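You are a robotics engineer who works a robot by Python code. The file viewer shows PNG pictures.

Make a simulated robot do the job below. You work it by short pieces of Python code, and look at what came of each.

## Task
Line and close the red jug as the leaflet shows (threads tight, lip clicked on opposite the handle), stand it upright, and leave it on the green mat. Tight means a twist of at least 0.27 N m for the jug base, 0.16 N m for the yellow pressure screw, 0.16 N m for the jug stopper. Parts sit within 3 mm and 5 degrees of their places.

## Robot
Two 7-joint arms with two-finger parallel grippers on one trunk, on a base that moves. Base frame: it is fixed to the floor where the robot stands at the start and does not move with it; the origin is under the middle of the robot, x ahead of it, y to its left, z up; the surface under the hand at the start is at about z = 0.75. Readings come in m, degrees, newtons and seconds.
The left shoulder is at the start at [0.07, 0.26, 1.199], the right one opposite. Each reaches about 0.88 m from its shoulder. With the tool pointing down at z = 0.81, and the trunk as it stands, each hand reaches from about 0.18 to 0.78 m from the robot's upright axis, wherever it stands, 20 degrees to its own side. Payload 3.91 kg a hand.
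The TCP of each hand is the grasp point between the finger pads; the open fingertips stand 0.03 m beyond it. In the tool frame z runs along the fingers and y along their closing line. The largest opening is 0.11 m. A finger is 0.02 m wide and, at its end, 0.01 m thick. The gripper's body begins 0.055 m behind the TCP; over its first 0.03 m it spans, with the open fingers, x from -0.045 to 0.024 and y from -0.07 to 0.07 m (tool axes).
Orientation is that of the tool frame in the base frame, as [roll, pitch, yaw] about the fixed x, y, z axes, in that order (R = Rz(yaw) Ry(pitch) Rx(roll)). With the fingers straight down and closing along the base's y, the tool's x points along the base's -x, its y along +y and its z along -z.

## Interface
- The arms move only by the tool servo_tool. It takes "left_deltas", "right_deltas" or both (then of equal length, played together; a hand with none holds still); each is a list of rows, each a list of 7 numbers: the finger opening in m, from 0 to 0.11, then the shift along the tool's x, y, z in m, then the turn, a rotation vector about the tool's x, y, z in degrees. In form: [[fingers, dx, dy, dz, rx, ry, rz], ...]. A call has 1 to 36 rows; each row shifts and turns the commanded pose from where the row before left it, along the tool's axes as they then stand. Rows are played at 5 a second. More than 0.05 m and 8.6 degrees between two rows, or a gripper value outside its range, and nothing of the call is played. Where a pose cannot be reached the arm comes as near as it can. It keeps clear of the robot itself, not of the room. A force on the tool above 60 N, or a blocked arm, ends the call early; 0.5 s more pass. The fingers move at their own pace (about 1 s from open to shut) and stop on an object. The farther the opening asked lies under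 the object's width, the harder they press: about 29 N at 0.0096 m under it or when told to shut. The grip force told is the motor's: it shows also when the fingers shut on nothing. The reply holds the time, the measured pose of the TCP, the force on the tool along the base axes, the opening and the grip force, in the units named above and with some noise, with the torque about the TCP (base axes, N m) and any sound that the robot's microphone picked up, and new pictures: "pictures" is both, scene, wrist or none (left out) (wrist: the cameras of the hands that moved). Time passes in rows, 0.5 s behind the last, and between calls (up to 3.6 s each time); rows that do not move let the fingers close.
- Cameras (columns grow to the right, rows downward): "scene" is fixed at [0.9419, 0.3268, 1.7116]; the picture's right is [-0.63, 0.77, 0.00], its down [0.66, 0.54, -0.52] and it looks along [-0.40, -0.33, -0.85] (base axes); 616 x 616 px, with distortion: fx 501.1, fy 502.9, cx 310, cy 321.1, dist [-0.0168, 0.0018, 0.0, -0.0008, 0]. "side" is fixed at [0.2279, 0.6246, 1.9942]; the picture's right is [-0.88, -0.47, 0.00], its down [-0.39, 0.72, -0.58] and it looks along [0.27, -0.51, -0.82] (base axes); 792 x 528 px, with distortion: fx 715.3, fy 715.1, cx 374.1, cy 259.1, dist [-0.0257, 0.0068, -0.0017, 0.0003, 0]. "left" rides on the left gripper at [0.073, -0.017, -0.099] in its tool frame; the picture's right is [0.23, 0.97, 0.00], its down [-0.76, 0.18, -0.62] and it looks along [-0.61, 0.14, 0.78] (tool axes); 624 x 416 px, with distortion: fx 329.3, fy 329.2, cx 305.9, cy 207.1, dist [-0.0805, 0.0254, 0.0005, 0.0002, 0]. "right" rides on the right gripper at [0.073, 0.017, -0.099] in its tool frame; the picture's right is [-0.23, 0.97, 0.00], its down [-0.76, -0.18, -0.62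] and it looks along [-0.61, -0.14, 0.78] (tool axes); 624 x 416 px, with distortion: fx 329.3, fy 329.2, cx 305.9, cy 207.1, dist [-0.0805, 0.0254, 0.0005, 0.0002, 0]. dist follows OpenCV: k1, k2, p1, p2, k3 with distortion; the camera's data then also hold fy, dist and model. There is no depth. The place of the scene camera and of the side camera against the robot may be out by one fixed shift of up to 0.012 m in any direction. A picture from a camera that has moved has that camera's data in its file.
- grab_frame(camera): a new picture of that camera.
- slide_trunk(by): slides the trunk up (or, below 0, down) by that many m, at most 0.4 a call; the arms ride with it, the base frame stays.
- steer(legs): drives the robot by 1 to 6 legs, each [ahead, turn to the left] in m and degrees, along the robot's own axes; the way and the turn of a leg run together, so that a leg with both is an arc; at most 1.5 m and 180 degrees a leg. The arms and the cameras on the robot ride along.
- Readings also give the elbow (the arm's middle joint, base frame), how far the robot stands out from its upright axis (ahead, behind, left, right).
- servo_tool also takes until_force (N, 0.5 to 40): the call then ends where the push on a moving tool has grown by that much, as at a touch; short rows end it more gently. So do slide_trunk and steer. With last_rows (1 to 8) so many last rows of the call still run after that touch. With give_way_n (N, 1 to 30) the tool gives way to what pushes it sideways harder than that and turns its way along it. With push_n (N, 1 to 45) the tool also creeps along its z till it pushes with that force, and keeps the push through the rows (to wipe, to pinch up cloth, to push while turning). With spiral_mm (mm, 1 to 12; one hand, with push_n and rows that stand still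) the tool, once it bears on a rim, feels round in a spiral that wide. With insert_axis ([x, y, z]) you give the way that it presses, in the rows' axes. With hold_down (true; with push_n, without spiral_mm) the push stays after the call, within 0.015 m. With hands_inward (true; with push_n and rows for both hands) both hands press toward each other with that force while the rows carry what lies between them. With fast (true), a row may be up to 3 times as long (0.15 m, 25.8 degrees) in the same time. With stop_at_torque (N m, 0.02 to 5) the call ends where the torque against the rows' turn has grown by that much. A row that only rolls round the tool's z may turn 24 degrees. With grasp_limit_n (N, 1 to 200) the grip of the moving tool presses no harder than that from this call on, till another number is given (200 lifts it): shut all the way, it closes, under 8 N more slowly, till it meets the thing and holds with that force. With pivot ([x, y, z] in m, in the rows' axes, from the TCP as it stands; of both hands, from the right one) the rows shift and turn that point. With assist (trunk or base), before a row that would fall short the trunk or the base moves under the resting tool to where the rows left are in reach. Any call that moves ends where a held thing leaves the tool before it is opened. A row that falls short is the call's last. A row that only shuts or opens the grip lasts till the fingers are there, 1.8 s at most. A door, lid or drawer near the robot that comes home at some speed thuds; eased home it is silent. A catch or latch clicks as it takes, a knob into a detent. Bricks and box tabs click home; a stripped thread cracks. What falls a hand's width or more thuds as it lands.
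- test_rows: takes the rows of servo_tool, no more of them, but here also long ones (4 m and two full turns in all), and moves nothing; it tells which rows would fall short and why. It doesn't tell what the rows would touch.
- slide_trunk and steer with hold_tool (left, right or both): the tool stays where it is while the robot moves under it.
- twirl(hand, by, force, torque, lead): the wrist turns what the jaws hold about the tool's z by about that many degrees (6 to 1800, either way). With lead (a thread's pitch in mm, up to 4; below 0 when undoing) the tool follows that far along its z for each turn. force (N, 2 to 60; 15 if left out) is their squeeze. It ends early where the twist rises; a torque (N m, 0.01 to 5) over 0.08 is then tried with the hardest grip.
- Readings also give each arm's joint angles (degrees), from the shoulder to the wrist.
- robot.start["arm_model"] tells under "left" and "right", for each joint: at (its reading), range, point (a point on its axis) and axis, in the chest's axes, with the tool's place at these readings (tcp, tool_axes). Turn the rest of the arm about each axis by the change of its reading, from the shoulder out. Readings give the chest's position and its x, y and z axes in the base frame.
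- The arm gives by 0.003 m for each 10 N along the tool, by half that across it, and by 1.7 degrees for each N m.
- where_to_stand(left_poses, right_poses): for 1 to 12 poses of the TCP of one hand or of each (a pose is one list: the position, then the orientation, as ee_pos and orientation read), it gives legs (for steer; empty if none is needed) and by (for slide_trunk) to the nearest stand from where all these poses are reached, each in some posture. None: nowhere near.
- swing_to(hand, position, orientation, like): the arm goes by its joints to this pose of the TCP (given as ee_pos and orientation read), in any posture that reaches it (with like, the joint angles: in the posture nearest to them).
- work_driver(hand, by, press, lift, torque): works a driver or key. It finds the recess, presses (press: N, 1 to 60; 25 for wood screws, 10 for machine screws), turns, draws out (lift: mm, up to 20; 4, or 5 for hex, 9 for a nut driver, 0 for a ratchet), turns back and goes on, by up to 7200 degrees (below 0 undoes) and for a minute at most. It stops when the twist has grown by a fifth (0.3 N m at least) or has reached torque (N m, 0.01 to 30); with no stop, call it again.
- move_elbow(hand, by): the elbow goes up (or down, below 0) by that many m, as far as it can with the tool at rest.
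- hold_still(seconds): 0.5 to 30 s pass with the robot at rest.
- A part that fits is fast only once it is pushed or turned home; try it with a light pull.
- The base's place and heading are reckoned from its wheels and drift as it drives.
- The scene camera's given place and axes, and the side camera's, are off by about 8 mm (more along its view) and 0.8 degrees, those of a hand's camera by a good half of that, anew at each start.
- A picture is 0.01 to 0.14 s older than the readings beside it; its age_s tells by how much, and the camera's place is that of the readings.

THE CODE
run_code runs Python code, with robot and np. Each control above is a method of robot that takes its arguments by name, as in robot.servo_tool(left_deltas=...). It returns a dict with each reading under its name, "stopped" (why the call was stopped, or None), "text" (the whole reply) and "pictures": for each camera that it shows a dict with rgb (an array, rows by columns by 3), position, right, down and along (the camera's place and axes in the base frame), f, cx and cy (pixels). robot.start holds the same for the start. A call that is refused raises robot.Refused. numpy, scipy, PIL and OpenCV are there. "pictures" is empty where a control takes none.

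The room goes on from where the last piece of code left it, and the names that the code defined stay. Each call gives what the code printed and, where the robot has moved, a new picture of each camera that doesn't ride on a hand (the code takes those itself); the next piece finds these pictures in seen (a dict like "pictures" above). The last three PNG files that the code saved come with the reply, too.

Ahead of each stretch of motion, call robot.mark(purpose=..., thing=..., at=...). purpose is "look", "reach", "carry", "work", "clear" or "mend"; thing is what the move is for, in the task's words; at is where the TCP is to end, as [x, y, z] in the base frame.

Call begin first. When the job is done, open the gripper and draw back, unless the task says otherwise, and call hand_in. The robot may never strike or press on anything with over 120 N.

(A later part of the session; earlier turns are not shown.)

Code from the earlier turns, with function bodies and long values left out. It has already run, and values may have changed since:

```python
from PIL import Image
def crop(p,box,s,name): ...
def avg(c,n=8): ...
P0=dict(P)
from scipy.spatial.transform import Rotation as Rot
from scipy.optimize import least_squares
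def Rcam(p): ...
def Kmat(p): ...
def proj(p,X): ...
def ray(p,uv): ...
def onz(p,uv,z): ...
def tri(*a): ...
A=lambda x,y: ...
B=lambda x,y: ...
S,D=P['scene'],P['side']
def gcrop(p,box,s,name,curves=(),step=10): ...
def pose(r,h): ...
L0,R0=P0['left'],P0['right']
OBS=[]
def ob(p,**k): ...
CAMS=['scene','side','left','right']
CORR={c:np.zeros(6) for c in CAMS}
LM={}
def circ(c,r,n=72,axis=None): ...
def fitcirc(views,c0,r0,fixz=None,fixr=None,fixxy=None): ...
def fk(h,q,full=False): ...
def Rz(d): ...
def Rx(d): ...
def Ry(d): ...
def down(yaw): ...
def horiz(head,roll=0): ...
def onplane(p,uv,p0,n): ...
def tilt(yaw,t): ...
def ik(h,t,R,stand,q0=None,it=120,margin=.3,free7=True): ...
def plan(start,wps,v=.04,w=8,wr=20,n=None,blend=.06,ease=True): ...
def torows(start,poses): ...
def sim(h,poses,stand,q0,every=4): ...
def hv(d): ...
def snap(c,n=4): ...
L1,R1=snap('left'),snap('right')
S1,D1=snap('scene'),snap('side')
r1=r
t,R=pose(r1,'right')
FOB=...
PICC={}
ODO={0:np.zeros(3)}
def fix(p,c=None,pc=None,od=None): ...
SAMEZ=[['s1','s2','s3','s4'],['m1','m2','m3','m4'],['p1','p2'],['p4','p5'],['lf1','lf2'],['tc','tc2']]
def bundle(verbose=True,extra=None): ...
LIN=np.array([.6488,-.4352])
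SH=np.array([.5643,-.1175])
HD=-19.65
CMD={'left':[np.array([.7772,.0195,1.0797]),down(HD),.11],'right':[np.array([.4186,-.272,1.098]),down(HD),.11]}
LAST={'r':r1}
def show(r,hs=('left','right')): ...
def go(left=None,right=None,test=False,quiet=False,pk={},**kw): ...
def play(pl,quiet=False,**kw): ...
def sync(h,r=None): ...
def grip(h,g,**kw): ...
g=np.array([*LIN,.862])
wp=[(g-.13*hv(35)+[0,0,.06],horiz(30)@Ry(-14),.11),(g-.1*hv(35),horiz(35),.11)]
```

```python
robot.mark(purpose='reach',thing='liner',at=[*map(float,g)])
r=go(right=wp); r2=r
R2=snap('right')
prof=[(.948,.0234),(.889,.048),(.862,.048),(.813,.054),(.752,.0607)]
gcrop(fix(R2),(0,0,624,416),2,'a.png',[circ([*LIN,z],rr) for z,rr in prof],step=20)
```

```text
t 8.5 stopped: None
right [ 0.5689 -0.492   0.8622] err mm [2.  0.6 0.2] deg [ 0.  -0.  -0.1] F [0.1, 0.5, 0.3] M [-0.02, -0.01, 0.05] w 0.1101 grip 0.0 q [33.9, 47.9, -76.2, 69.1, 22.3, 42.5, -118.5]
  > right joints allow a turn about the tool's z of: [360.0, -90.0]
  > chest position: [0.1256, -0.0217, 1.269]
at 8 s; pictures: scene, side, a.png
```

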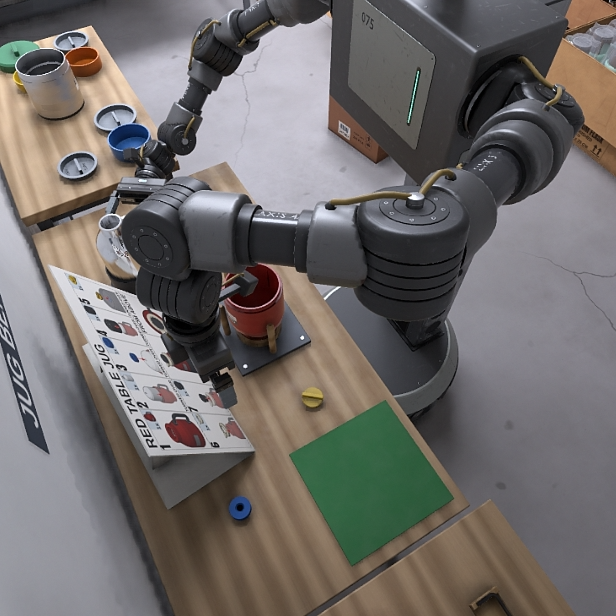

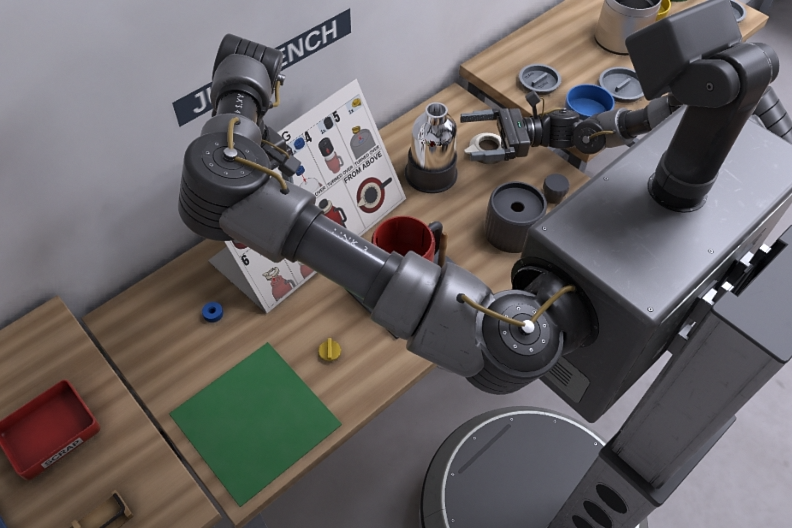

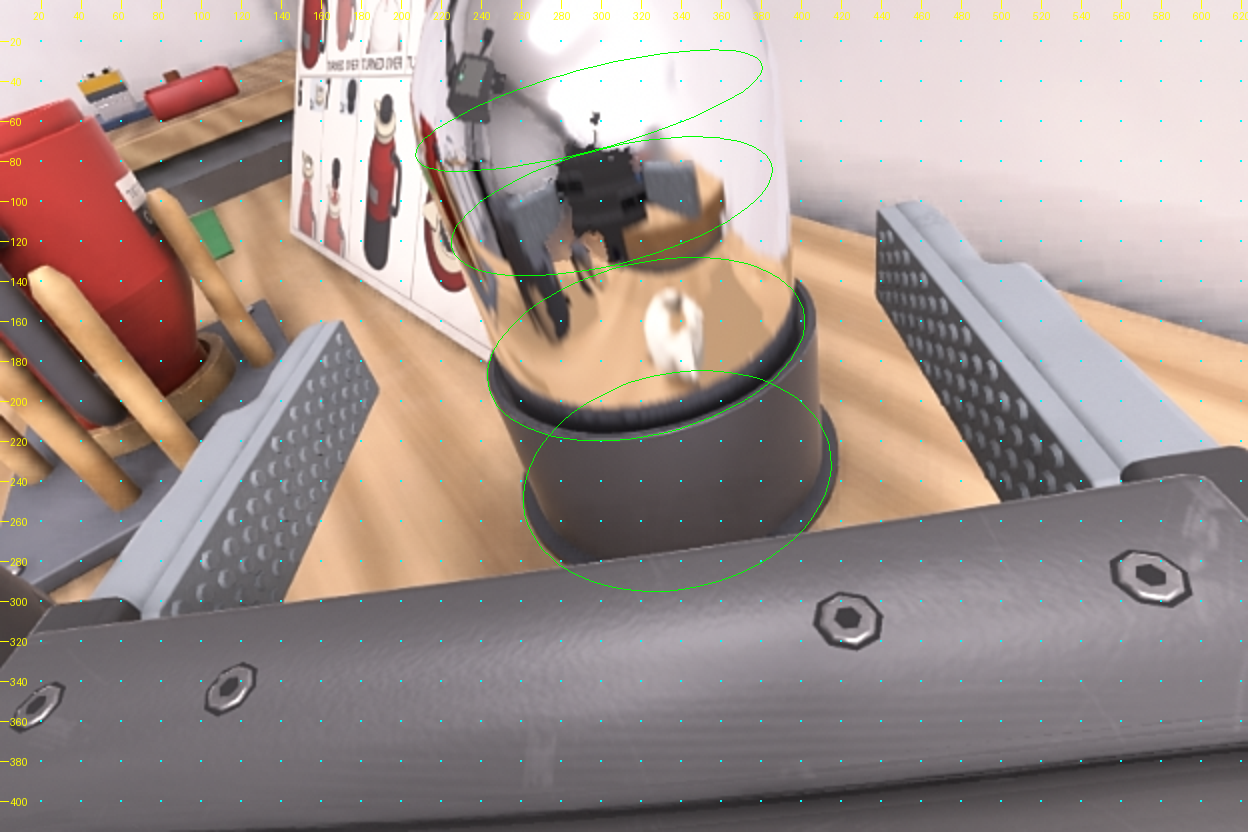

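```python
def fitcyl(views,c0,r0,fixr=None):
    def res(x):
        out=[]
        for p,uvs in views:
            d=ray(p,uvs); h=d[:,:2]/np.linalg.norm(d[:,:2],axis=1,keepdims=True); o=x[:2]-p['position'][:2]
            dist=np.abs(h[:,0]*o[1]-h[:,1]*o[0]); rng=np.linalg.norm(o)/np.linalg.norm(d[:,:2],axis=1)
            out.append((dist-(fixr or x[2]))/rng*p['f'])
        return np.concatenate(out)
    s=least_squares(res,np.r_[c0,r0],x_scale=.001); return s.x,s.fun.round(1)
Sf,Df=fix(S),fix(D)
x,e=fitcyl([(fix(R2),[(213,90),(238,152),(392,95),(395,130)]),(fix(R1),[(263.5,240),(330,245)]),(Df,[(411.3,138),(455.5,138)]),(Sf,[(101,257),(145,242)])],LIN,.049); print(x,e, horiz(35).T@np.r_[x[:2]-LIN,0])
print(fitcirc([(fix(R2),[(243.5,184),(260,207),(305,216.5),(360,206),(395,182),(407.5,155)]),(fix(R1),[(261.5,232),(297,202.5),(332.5,230)]),(Df,[(407.5,154),(432,172.5),(456.2,157)])],[*LIN,.813],.054))
t,R=CMD['right'][:2]; print(R.T@(R2['position']-t))
gcrop(R2,(190,40,430,240),5,'a.png')
```

```text
[ 0.6498 -0.4367  0.0492] [-0.1 -0.3 -0.   0.2  0.1  0.7 -0.4 -0.2 -0.8  0.9] [ 0.      0.0018 -0.    ]
(array([ 0.6514, -0.4362,  0.8145,  0.0556]), 1.2316166437653284)
[ 0.0733  0.0186 -0.0971]
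at 8 s; pictures: a.png
```

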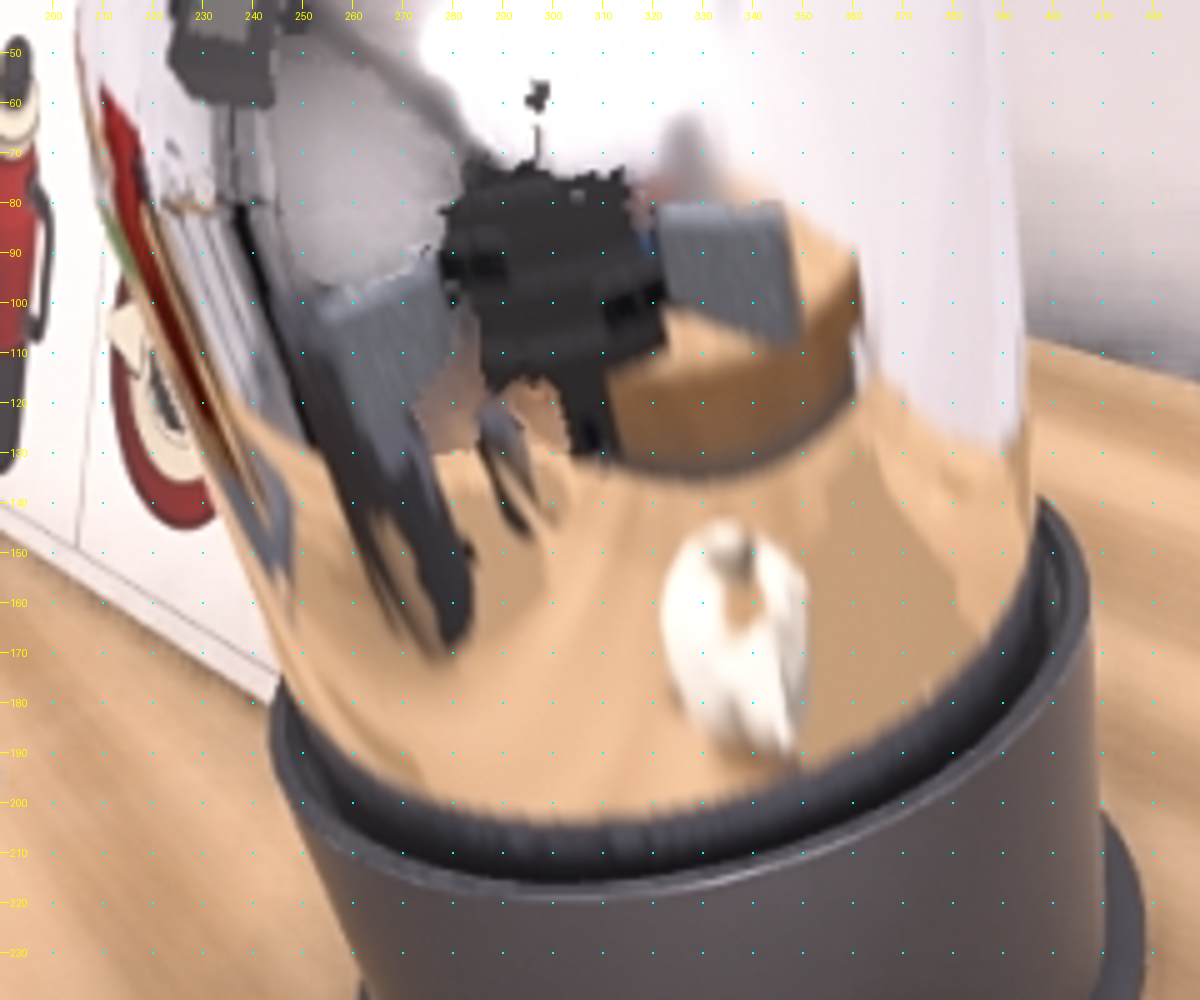

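```python
gL=np.array([*LIN,.858])-.006*hv(35)+.0005*hv(-55)
r=go(right=[(gL,horiz(35),.11)],pk=dict(v=.022))
if not r['stopped'] and np.linalg.norm(r['right_force'])<3:
    r=grip('right',0,grasp_limit_n=18)
R3=snap('right'); Image.fromarray(R3['rgb']).save('a.png')
```

```text
t 10.2 stopped: None
right [ 0.6447 -0.44    0.8576] err mm [ 0.5 -0.9 -0.4] deg [ 0. -0.  0.] F [0.7, 0.5, 0.5] M [0.02, 0.02, 0.01] w 0.1101 grip 0.1 q [39.5, 37.0, -77.5, 61.7, 18.5, 38.7, -120.0]
  > right joints allow a turn about the tool's z of: [360.0, -100.0]
  > chest position: [0.1256, -0.0218, 1.269]
t 11.3 stopped: None
right [ 0.6447 -0.4396  0.8573] err mm [ 0.5 -0.5 -0.7] deg [0.3 0.1 0. ] F [-0.7, -0.2, 0.8] M [0.01, 0.02, -0.01] w 0.0967 grip 17.2 q [39.4, 37.0, -77.5, 61.6, 18.5, 38.7, -119.9]
  > left_mean force: [0.01, -0.13, -0.05]
  > right_mean force: [-0.14, 0.3, 0.02]
  > right joints allow a turn about the tool's z of: [360.0, -100.0]
  > chest position: [0.1256, -0.0218, 1.269]
at 11 s; pictures: scene, side, a.png
```

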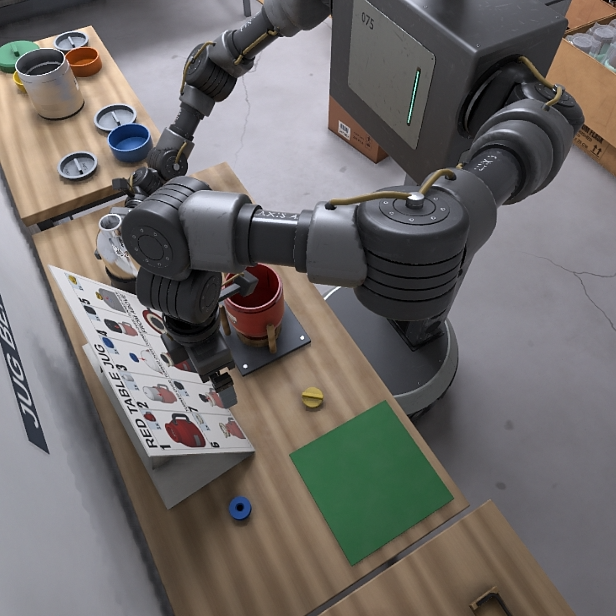

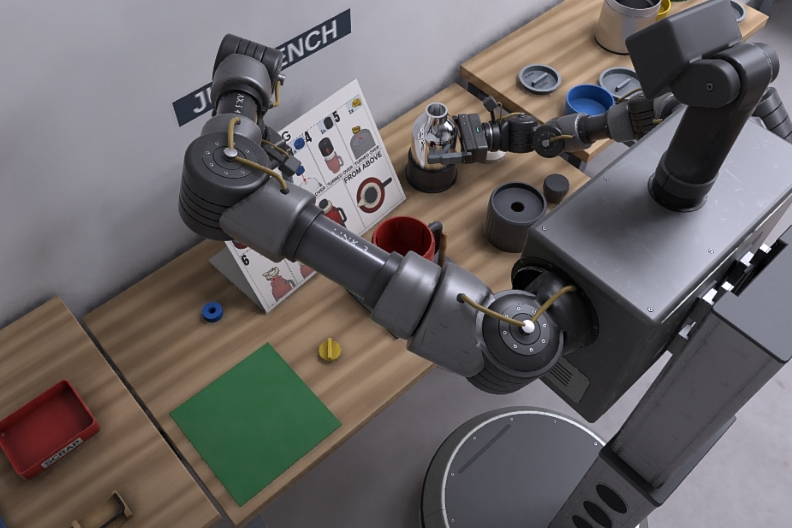

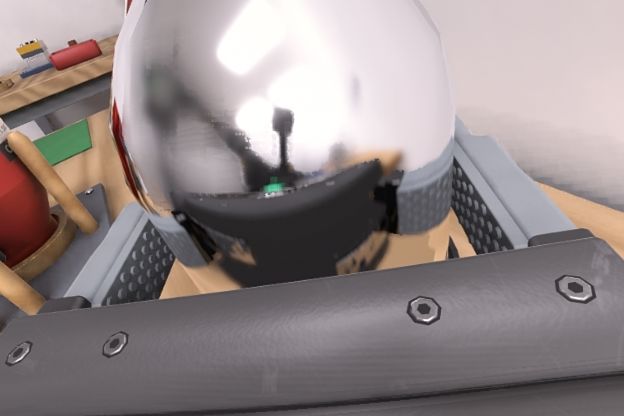

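```python
robot.mark(purpose='carry',thing='liner',at=[float(SH[0]),float(SH[1]),1.0])
wr=[(gL+[0,0,.085],horiz(35),0),(gL+[-.005,0,.125],horiz(35),0),([.585,-.34,1.04],horiz(45,90),0)]
wl=[(np.array([*SH,1.16])+.09*hv(70),down(-110),.11)]
pl=go(left=wl,right=wr,test=True,pk=dict(v=.03))
for t,R,g_ in pl['right'][:8]: print(t-gL,np.degrees(Rot.from_matrix(horiz(35).T@R).as_rotvec()))
r=play(pl); r4=r
L4,R4,S4,D4=[snap(c) for c in('left','right','scene','side')]
gcrop(fix(L4),(0,0,624,416),2,'a.png',[circ([*SH,.9215],.0547),circ([*SH,.79],.024)],step=20)
```

```text
18 rows every row is in reach
[-0.      0.      0.0073] [ 0. -0. -0.]
[-0.     0.     0.029] [ 0.     -0.      0.0004]
[-0.0003  0.      0.058 ] [ 0.0017 -0.0017  0.0191]
[-0.0016  0.0003  0.0861] [ 0.0253 -0.0253  0.2889]
[-0.0043  0.0021  0.11  ] [ 0.1651 -0.1651  1.8866]
[-0.0083  0.0069  0.1251] [ 0.5496 -0.5496  6.2817]
[-0.0128  0.0144  0.1328] [ 1.1415 -1.1415 13.0474]
[-0.0174  0.0228  0.1381] [ 1.8037 -1.8037 20.617 ]
t 15.4 stopped: None
left [ 0.5945 -0.0348  1.1589] err mm [-0.6 -1.9 -1.1] deg [-0.  -0.  -0.3] F [0.3, -0.3, -1.0] M [0.01, -0.01, -0.03] w 0.11 grip 0.0 q [128.8, 20.9, -112.6, 118.4, -65.9, 28.0, 95.6]
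right [ 0.5883 -0.3393  1.0381] err mm [ 3.3  0.7 -1.9] deg [-0.1 -0.   0.2] F [-0.9, -0.4, -2.6] M [-0.01, 0.0, -0.03] w 0.0966 grip 16.7 q [42.3, 52.1, -65.8, 108.4, -2.1, 14.2, -32.1]
  > left joints allow a turn about the tool's z of: [270.0, -70.0]
  > right joints allow a turn about the tool's z of: [210.0, -140.0]
  > chest position: [0.1256, -0.0217, 1.2686]
at 15 s; pictures: scene, side, a.png
```

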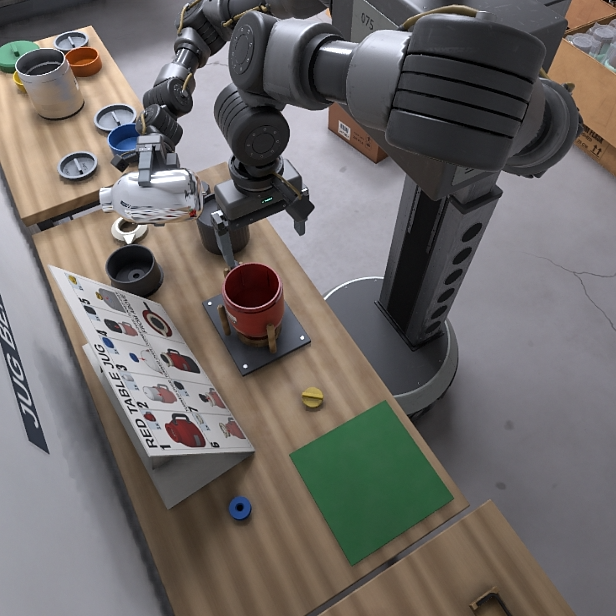

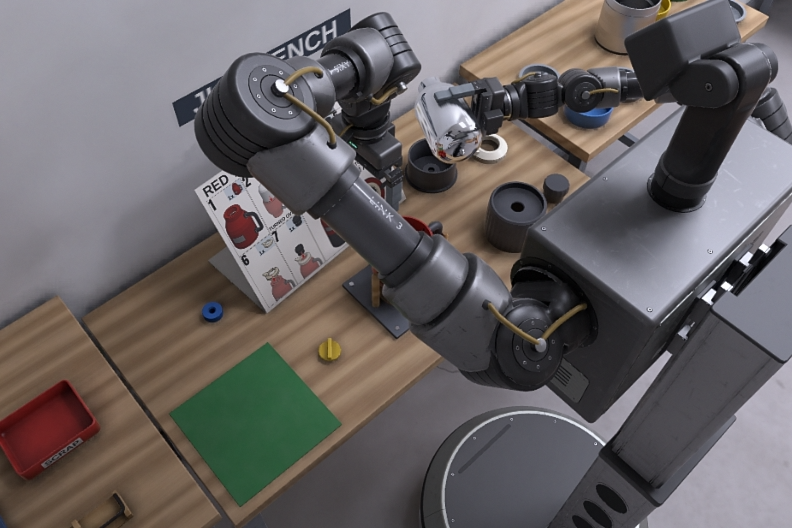

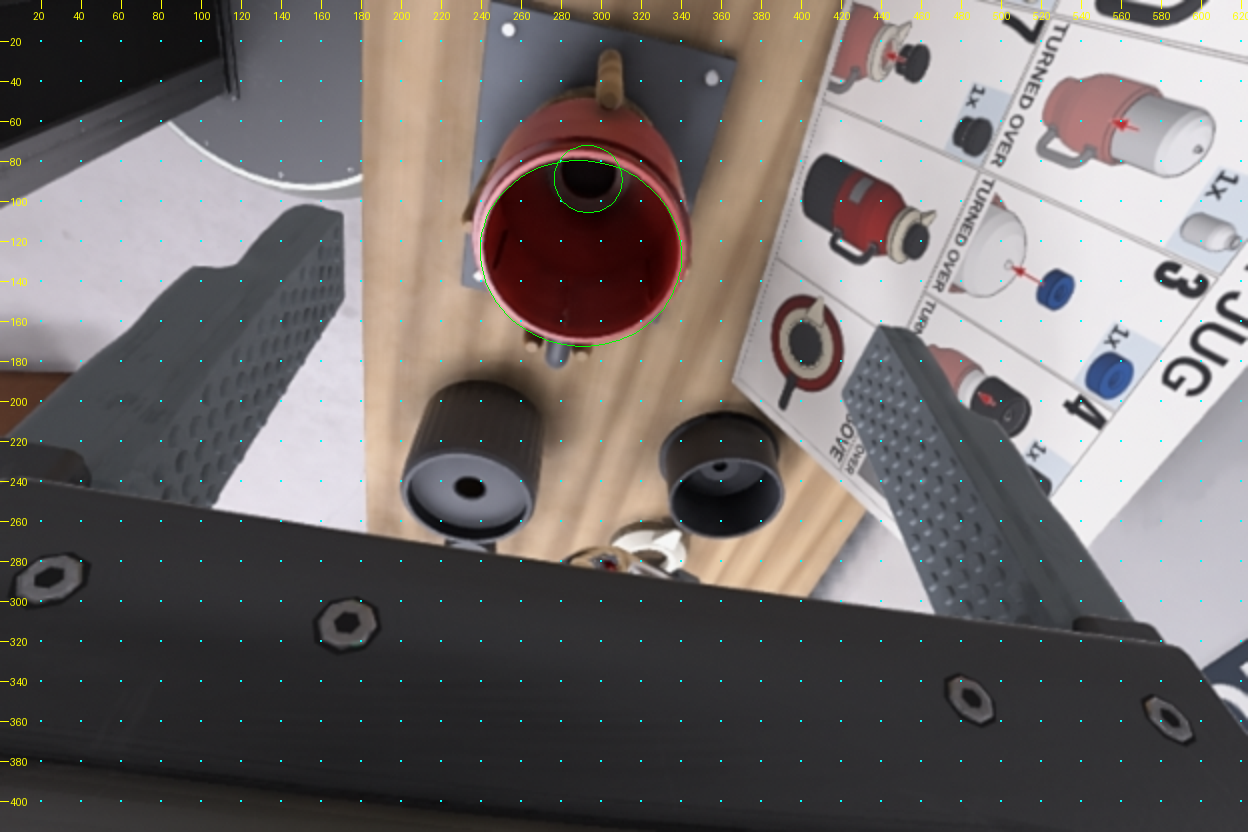

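```python
CAMOFF={'left':np.array([.073,-.017,-.099]),'right':np.array([.073,.017,-.099])}
def est(r,h,p=None):
    t,R=pose(r,h); C=np.array(r['chest axes']).T; T,_=fk(h,r[h+'_joint angles']); tf=np.array(r['chest position'])+C@T
    print(h,'read',((t-CMD[h][0])*1e3).round(1),'fk',((tf-CMD[h][0])*1e3).round(1),'cam',None if p is None else ((p['position']-R@CAMOFF[h]-CMD[h][0])*1e3).round(1))
est(r4,'left',L4); est(r4,'right',R4)
t,R=pose(r4,'right'); c0=t+R@[0,0,.006]
cv=[circ(c0+R[:,0]*s,rr,axis=R[:,0]) for s,rr in[(.09,.0234),(.031,.049),(-.06,.049),(-.09,.012),(-.105,.004)]]
gcrop(fix(S4),(90,130,220,240),9,'a.png',cv); gcrop(fix(D4),(400,65,520,175),9,'b.png',cv)
q=dict(L4); q['rgb']=(255*(L4['rgb']/255.)**.6).astype(np.uint8); gcrop(q,(195,0,405,280),4,'c.png')
```

```text
left read [-0.6 -1.9 -1.1] fk [-0.7 -1.2 -0.3] cam [-0.8 -0.3 -1.4]
right read [ 3.3  0.7 -1.9] fk [ 1.2  0.1 -0.8] cam [ 2.3 -1.5  0.1]
at 15 s; pictures: a.png, b.png, c.png
```

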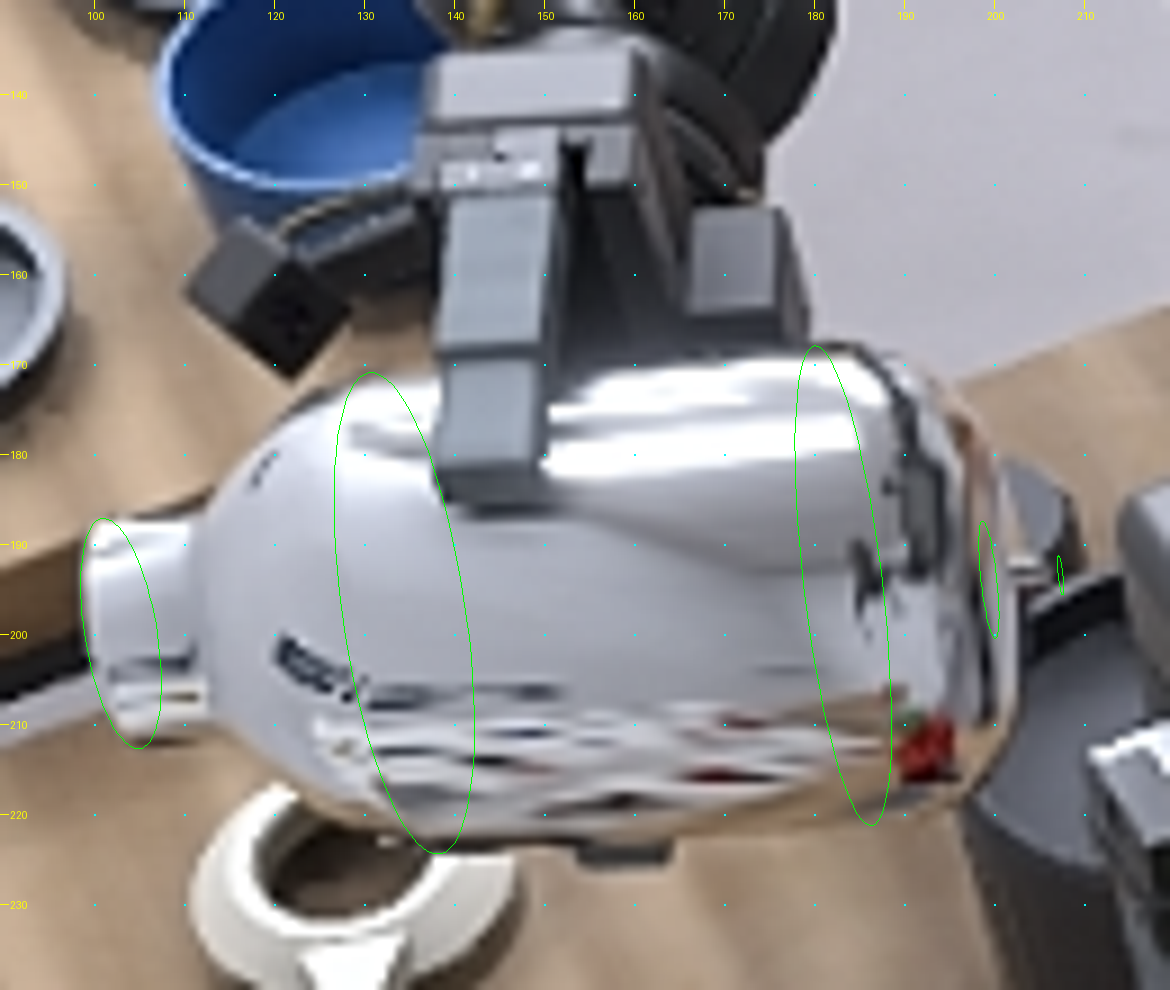

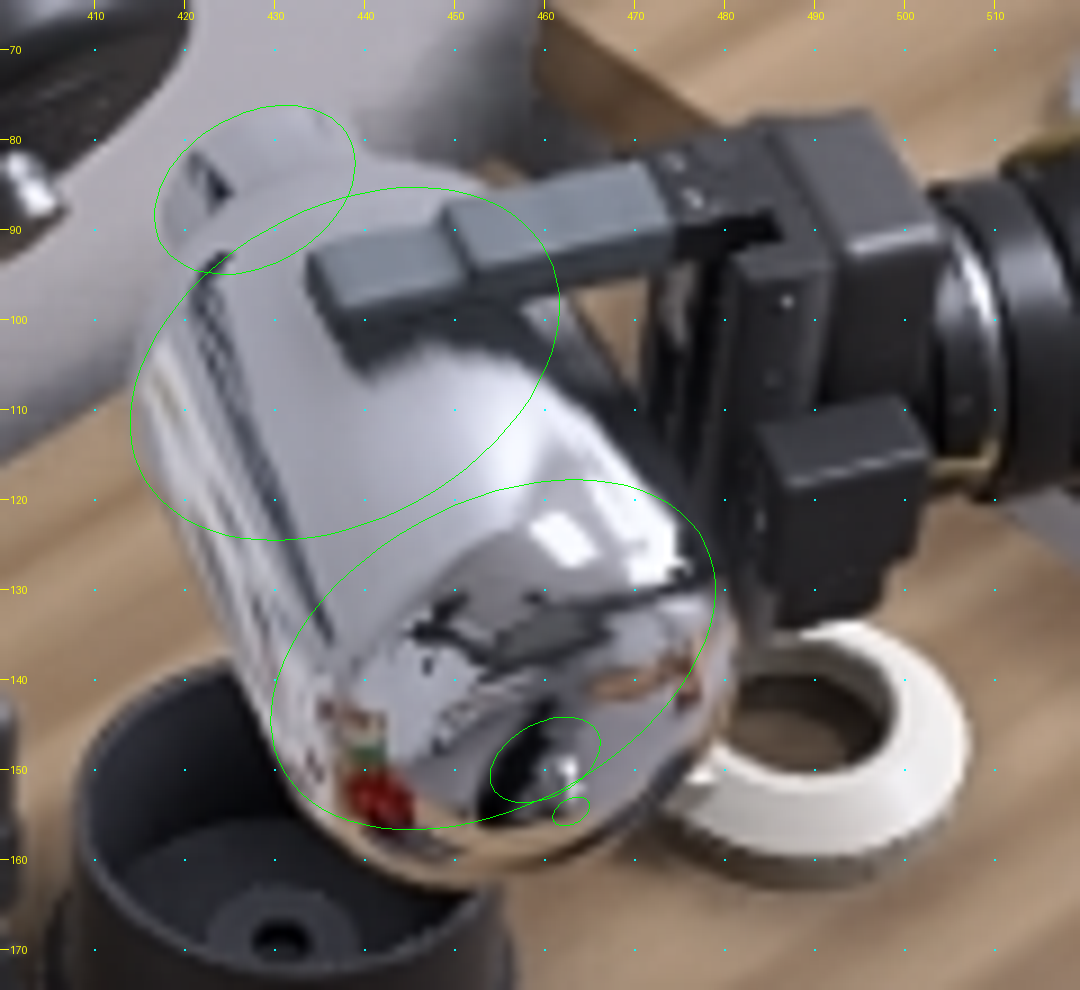

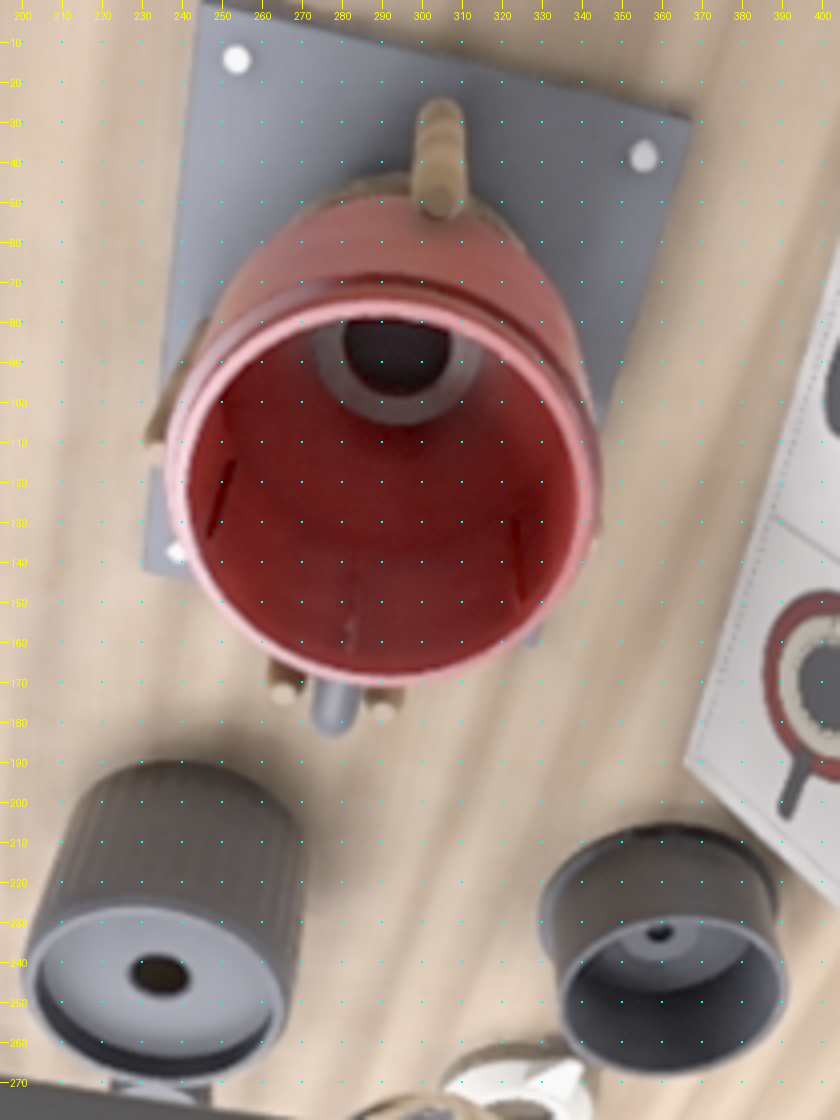

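```python
def fkpose(r,h):
    C=np.array(r['chest axes']).T; u,s,vt=np.linalg.svd(C); C=u@vt; T,RT=fk(h,r[h+'_joint angles']); u,s,vt=np.linalg.svd(RT)
    return np.array(r['chest position'])+C@T,C@(u@vt)
def orth(M): u,s,vt=np.linalg.svd(M); return u@vt
CAMROT={'left':orth(np.array([[.2276,.9738,0],[-.7615,.178,-.623],[-.607,.1419,.782]])),'right':orth(np.array([[-.2276,.9738,0],[-.7615,-.178,-.623],[-.607,-.1419,.782]]))}
def repose(p,r):
    h=p['cam']; t,R=fkpose(r,h); Rn=CAMROT[h]@R.T
    p['d']=((t+R@CAMOFF[h]-p['position'])*1e3,np.degrees(Rot.from_matrix(Rn@Rcam(p).T).as_rotvec()))
    p['position']=t+R@CAMOFF[h]; p['right'],p['down'],p['along']=Rn; p['t']=t; p['R']=R; return p
for p,rr in [(L0,robot.start),(R0,robot.start),(L1,r1),(R1,r1),(R2,r2),(L4,r4),(R4,r4)]: repose(p,rr); print(p['d'])
for i,f in enumerate(FOB):
    h='left' if f[1][1]>0 else 'right'; t,R=fkpose(robot.start if f[7]==0 else r1,h); FOB[i]=(f[0],t,R,*f[3:])
def hs(h,n=4): return repose(snap(h,n),LAST['r'])
ob(L4,s2=(253.6,14.2),s1=(355.3,38.5),p1=(304.5,49.5),p4=(265.3,172.8),p5=(290,177),bhole=(234.3,243.4),lf2=(365.3,190.3),spout=(339,265))
ob(R2,p5=(18.5,135.5),lf1=(144.5,114.5))
bundle()
Sf,Df=fix(S),fix(D)
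print('rim inner',fitcirc([(fix(L4),[(241,120),(339,125),(290,79),(290,168.3),(255,90),(255,155),(325,155),(325,91)]),(fix(R1),[(483.3,115),(500,80),(530,57),(570,48.7),(596,65),(599.5,85),(585,122),(555,148)]),(fix(R0),[(378,253.8),(340,261.7),(322,273),(403,259)])],[*SH,.92],.053))
print('rim mid',fitcirc([(Sf,[(223.3,287),(280,283),(252,262.5),(251,308)]),(Df,[(374,239),(432,239),(403,216),(403,262.3)]),(fix(L4),[(239,120),(341,125),(290,76.7),(290,170)])],[*SH,.92],.053))
print('gasket',fitcirc([(fix(L4),[(273,85),(279,99.5),(295,105.6),(309,99.5),(314.5,87)])],[*SH,.79],.03,fixz=.79))
```

```text
(array([ 0.1997, -1.9436,  1.6949]), array([-0.0068,  0.049 ,  0.0291]))
(array([ 1.0192, -0.009 ,  0.2003]), array([ 0.0201, -0.0418,  0.1262]))
(array([ 0.5918, -0.1125,  0.9355]), array([-0.1007, -0.0036,  0.0366]))
(array([ 0.0191, -2.0329, -0.9003]), array([-0.0068, -0.0233,  0.0175]))
(array([-0.6166, -0.5601, -1.0921]), array([ 0.0811, -0.0145, -0.1159]))
(array([-0.0645, -0.7724,  1.0756]), array([0.0457, 0.0799, 0.0365]))
(array([-1.005 ,  1.5663, -0.8099]), array([0.079 , 0.0691, 0.086 ]))
cost 22.812714688204917 shift [-0.0042 -0.0002  0.0055] finger [0.0098 0.0011 0.0285] odo {0: array([-0.0027,  0.0004,  0.0047])}
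scene [ 0.0081 -0.0066 -0.0108] [-0.0598 -0.1427  0.5284]
side [ 0.0061 -0.0055 -0.0011] [0.0575 0.2555 0.0049]
left [-0.0004  0.0003  0.0086] [ 0.3672  0.2461 -0.0541]
right [0.002  0.0008 0.0077] [0.3876 0.1181 0.3184]
bhole [ 0.4197 -0.3678  0.8337] [0.0009 0.0012 0.0017]
blue [0.8707 0.119  0.7682] [0.0012 0.0012 0.002 ]
lf1 [0.7751 0.0673 0.7575] [0.001  0.001  0.0016]
lf2 [ 0.6642 -0.3353  0.7575] [0.001  0.0012 0.0016]
liner [ 0.6501 -0.4357  0.9487] [0.001  0.0019 0.0022]
lip [ 0.5612 -0.5659  0.7758] [0.0028 0.0064 0.007 ]
m1 [0.7378 0.1216 0.7556] [0.0011 0.0012 0.0017]
m2 [0.5228 0.2006 0.7556] [0.0011 0.0011 0.0017]
m3 [0.6023 0.4138 0.7555] [0.0014 0.0013 0.0017]
m4 [0.8156 0.3355 0.7556] [0.0013 0.0014 0.0017]
p1 [ 0.5895 -0.0519  0.8724] [0.0008 0.0009 0.0015]
p2 [ 0.4952 -0.1136  0.8724] [0.0009 0.0009 0.0015]
p4 [ 0.5152 -0.2037  0.8709] [0.0007 0.0008 0.0012]
p5 [ 0.5475 -0.2156  0.8708] [0.0008 0.0009 0.0011]
s1 [ 0.6563 -0.0714  0.7652] [0.0009 0.001  0.0015]
s2 [ 0.5252 -0.0233  0.7652] [0.0009 0.0009 0.0015]
s3 [ 0.4614 -0.1964  0.7651] [0.0009 0.001  0.0015]
s4 [ 0.5923 -0.2447  0.7651] [0.0011 0.001  0.0015]
spout [ 0.6025 -0.515   0.7768] [0.0017 0.0032 0.0037]
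stop [ 0.3744 -0.5027  0.7995] [0.0011 0.0021 0.0025]
tc [0.5913 0.4429 0.7506] [0.0014 0.0014 0.002 ]
tc2 [ 0.2234 -0.5636  0.7507] [0.0016 0.0022 0.002 ]
wing [0.6184 0.082  0.7717] [0.001  0.0011 0.0022]
rim inner (array([ 0.5645, -0.119 ,  0.9193,  0.0515]), 1.9616904262878698)
rim mid (array([ 0.565 , -0.1181,  0.9212,  0.0549]), 0.27924645491712646)
gasket (array([ 0.5651, -0.1168,  0.79  ,  0.0292]), 0.07116593939120819)
at 15 s; pictures: none, as the robot has not moved
```

```python
SH=np.array([.565,-.1182])
hR=np.array([*SH,.98])-.006*hv(45)
robot.mark(purpose='carry',thing='liner',at=[*map(float,hR)])
wr=[(hR+[0.002,-.03,.058],horiz(45,175),0),(hR+[0,0,.05],horiz(45,180),0),(hR,horiz(45,180),0)]
pl=go(right=wr,test=True,pk=dict(v=.02))
r=play(pl); r5=r; est(r,'right'); est(r,'left')
L5,R5,S5=hs('left'),hs('right'),snap('scene')
cv=[circ([*SH,z],rr) for z,rr in[(.921,.0549),(1.048,.049),(1.083,.004),(.949,.049)]]
gcrop(fix(L5),(100,40,500,320),3,'a.png',cv,step=20); gcrop(fix(S5),(170,150,320,330),6,'b.png',cv)
```

```text
17 rows every row is in reach
t 19.3 stopped: None
right [ 0.5616 -0.1218  0.979 ] err mm [ 0.8  0.6 -1. ] deg [ 0.3 -0.   0.1] F [0.2, 0.8, -3.5] M [-0.02, -0.02, 0.04] w 0.0966 grip 17.3 q [27.3, 26.8, -67.1, 112.9, 0.2, -9.2, 35.5]
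  > right joints allow a turn about the tool's z of: [140.0, -220.0]
  > chest position: [0.1253, -0.0217, 1.2684]
right read [ 0.8  0.6 -1. ] fk [ 0.5  0.4 -0.4] cam None
left read [-0.1 -2.1 -1.1] fk [-0.2 -1.4 -0.6] cam None
at 19 s; pictures: scene, side, a.png, b.png
```

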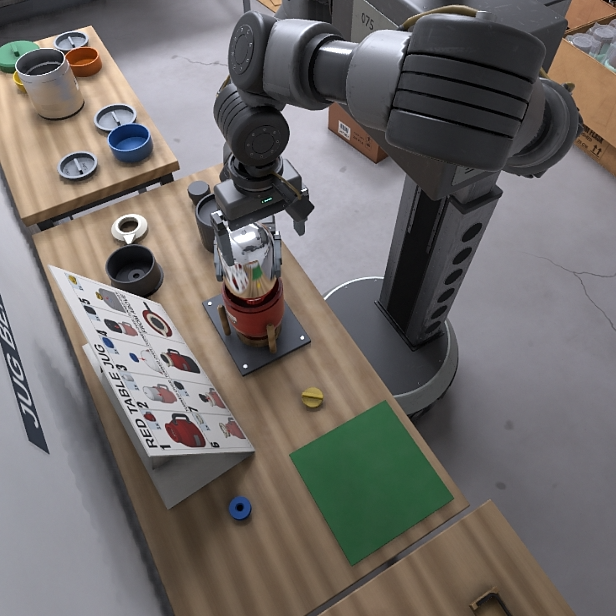

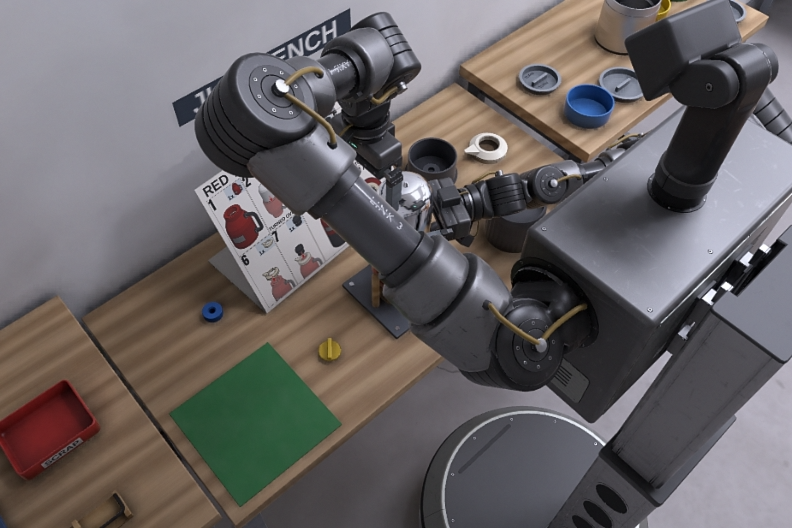

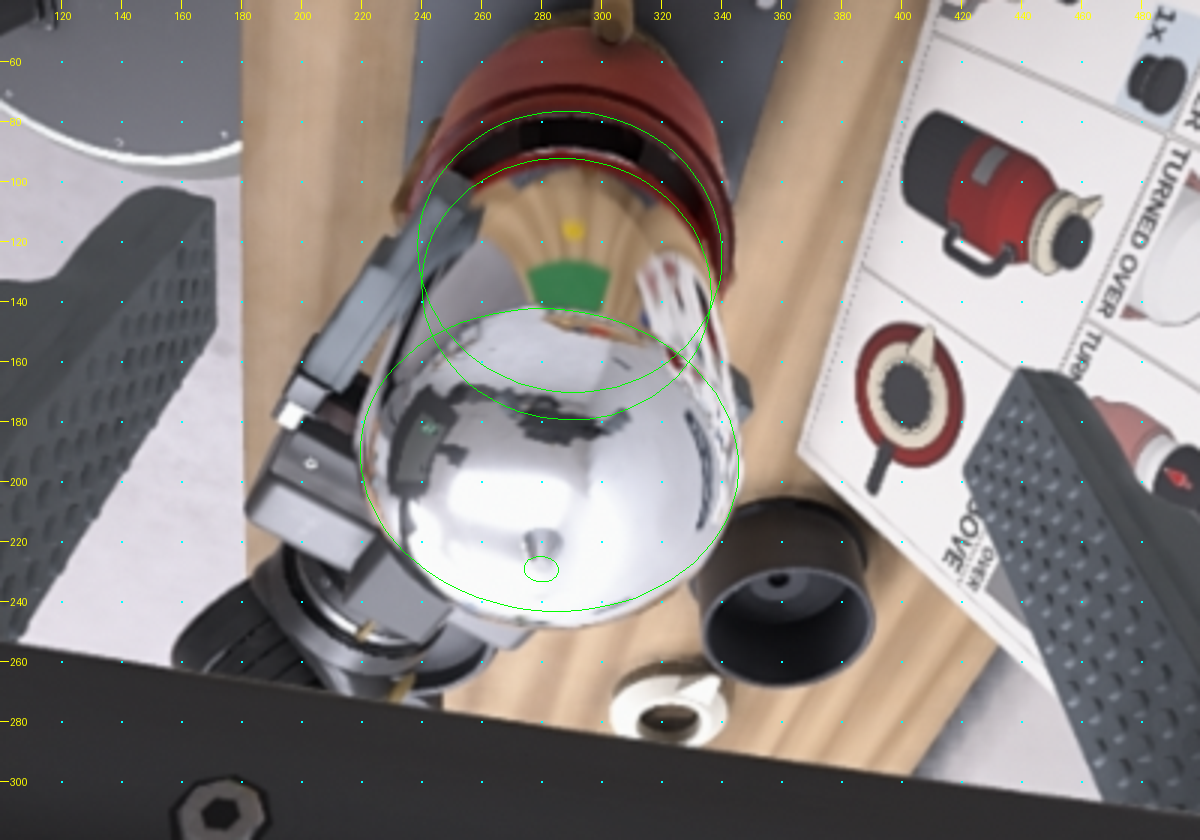

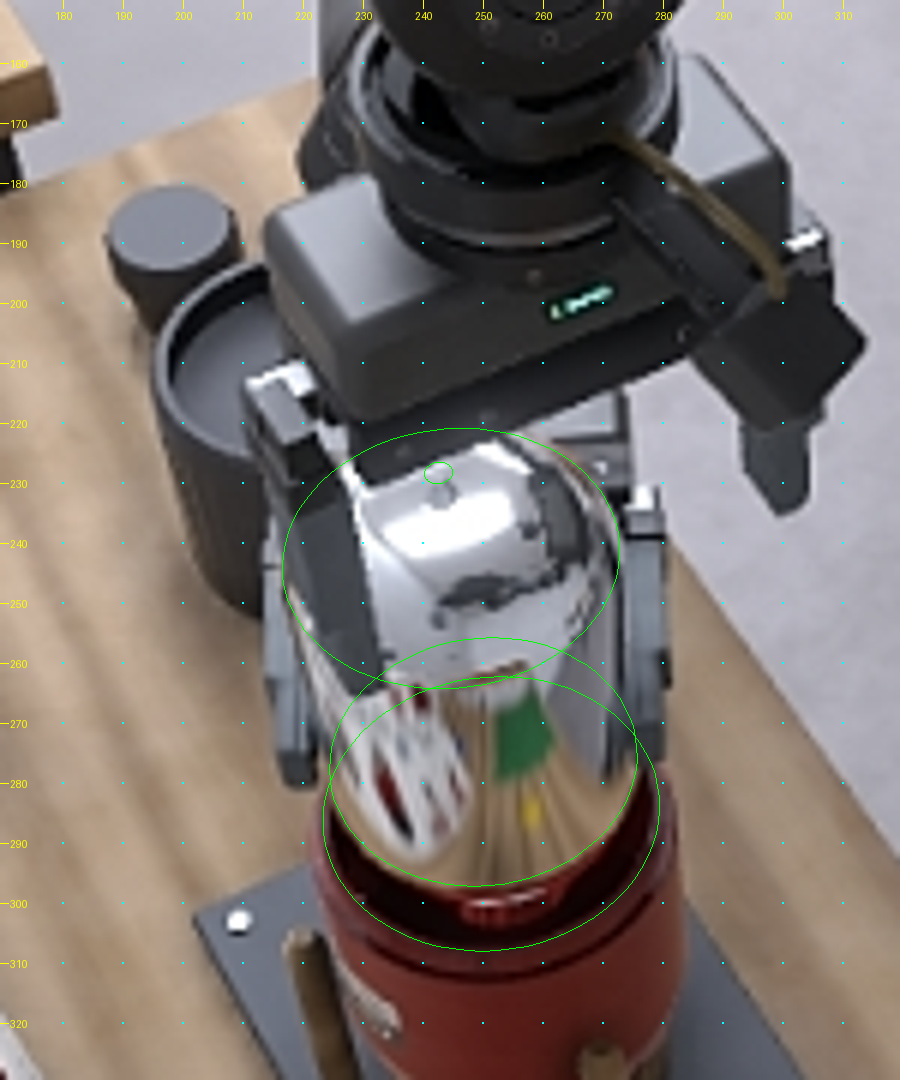

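```python
def sync(h,r=None,gain=1.0):
    t,R=fkpose(r or LAST['r'],h); t2,R2=pose(r or LAST['r'],h); t=.8*t+.2*t2
    R=Rot.from_matrix([R,R2]).mean().as_matrix()
    CMD[h][0]=CMD[h][0]+gain*(t-CMD[h][0]); CMD[h][1]=Rot.from_rotvec(gain*Rot.from_matrix(R@CMD[h][1].T).as_rotvec()).as_matrix()@CMD[h][1]
def show(r,hs=('left','right')):
    print('t',r['time'],'stopped:',r['stopped'])
    for h in hs:
        t,R=fkpose(r,h)
        print(h,t,'err mm',((t-CMD[h][0])*1000).round(1),'read',((pose(r,h)[0]-CMD[h][0])*1000).round(1),'deg',np.degrees(Rot.from_matrix(R@CMD[h][1].T).as_rotvec()).round(1),'F',r[h+'_force'],'M',r[h+'_moment'],'w',r[h+'_width'],'grip',r[h+'_finger_force'],'q',r[h+'_joint angles'])
    ks=('time','left_','right_','trunk travel','robot x','stands out','chest')
    for l in r['text'].split('\n'):
        if not l.startswith(ks) or 'mean' in l: print('  >',l)
sync('left',gain=.8)
hL=np.array([*SH,1.065])+[.0004,.0002,0]
robot.mark(purpose='reach',thing='liner',at=[*map(float,hL)])
wl=[(hL+[0,0,.05],down(-110),.11),(hL,down(-110),.11)]
r=go(left=wl,pk=dict(v=.018))
if not r['stopped'] and np.linalg.norm(r['left_force'])<2.5:
    r=grip('left',0,grasp_limit_n=20)
print(r['right_force'])
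L6=hs('left'); Image.fromarray(L6['rgb']).save('a.png')
```

```text
t 22.0 stopped: None
left [ 0.5655 -0.1175  1.0648] err mm [ 0.1  0.5 -0.2] read [-0.4  0.  -0.6] deg [ 0.2 -0.   0.3] F [0.3, -0.3, 0.1] M [0.02, 0.01, 0.02] w 0.11 grip 0.0 q [116.7, 6.4, -114.3, 112.1, -61.0, 17.1, 104.3]
  > left joints allow a turn about the tool's z of: [280.0, -70.0]
t 23.3 stopped: None
left [ 0.5657 -0.1181  1.0655] err mm [ 0.3 -0.1  0.5] read [-0.6  0.4  1. ] deg [0.1 0.1 0.4] F [-0.8, 0.7, 0.6] M [0.03, -0.03, 0.02] w 0.099 grip 17.4 q [116.7, 6.5, -114.2, 112.0, -61.0, 17.2, 104.2]
  > left_mean force: [0.01, -0.09, 0.35]
  > right_mean force: [0.2, 0.07, -3.41]
  > left joints allow a turn about the tool's z of: [280.0, -70.0]
[0.8, -0.1, -3.7]
at 23 s; pictures: scene, side, a.png
```

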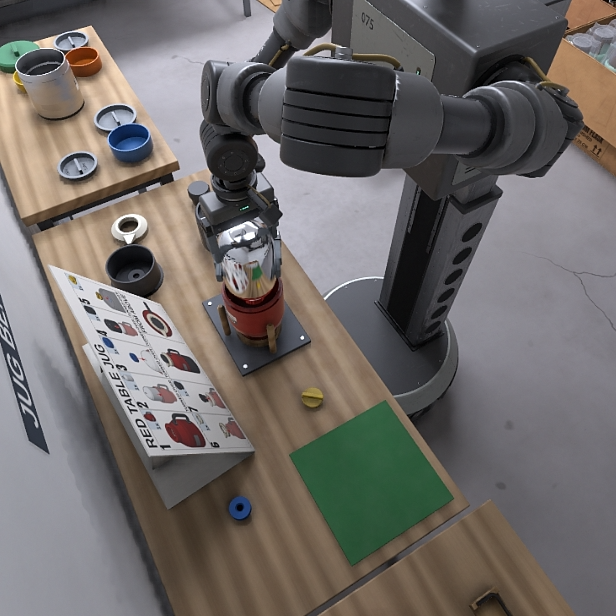

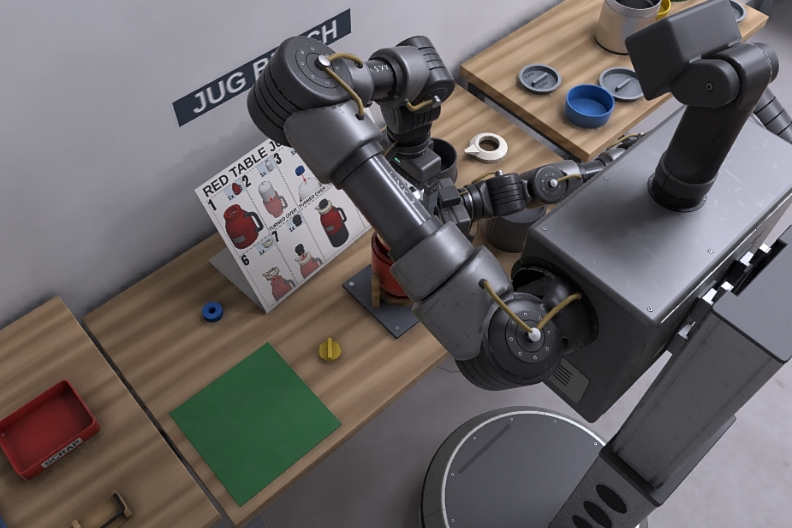

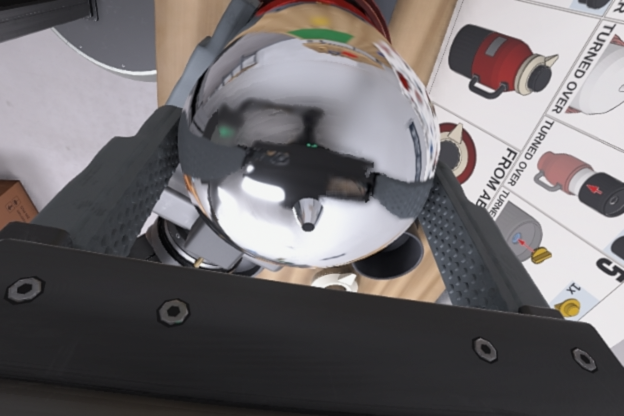

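```python
back=hR-.11*hv(45)+[0,0,.01]
robot.mark(purpose='clear',thing='liner',at=[*map(float,back)])
r=grip('right',.11)
print(r['left_force'],r['left_width'],r['left_finger_force'])
if r['left_force'][2]<-1.5:
    r=go(right=[(hR-.07*hv(45),horiz(45,180),.11),(back,horiz(45,180),.11)],pk=dict(v=.03))
    show(r,('left',))
L7,R7=hs('left'),hs('right'); Image.fromarray(L7['rgb']).save('a.png')
cv=[circ([*SH,z],rr) for z,rr in[(.921,.0549),(1.048,.049),(1.083,.004),(.949,.049)]]
gcrop(fix(R7),(0,0,624,416),2,'b.png',cv,step=20)
```

```text
t 23.9 stopped: None
right [ 0.5623 -0.1226  0.9802] err mm [ 1.5 -0.1  0.2] read [ 2.1 -0.2  0.7] deg [ 0.  -0.3  0. ] F [-0.1, -0.7, -0.5] M [-0.02, -0.01, 0.03] w 0.11 grip 0.0 q [27.4, 26.8, -67.1, 112.8, 0.2, -9.2, 35.2]
  > left_mean force: [-0.18, -0.36, 0.22]
  > right_mean force: [0.32, -0.04, -1.54]
  > right joints allow a turn about the tool's z of: [140.0, -220.0]
[0.4, 0.6, 0.2] 0.099 17.6
at 24 s; pictures: scene, side, a.png, b.png
```

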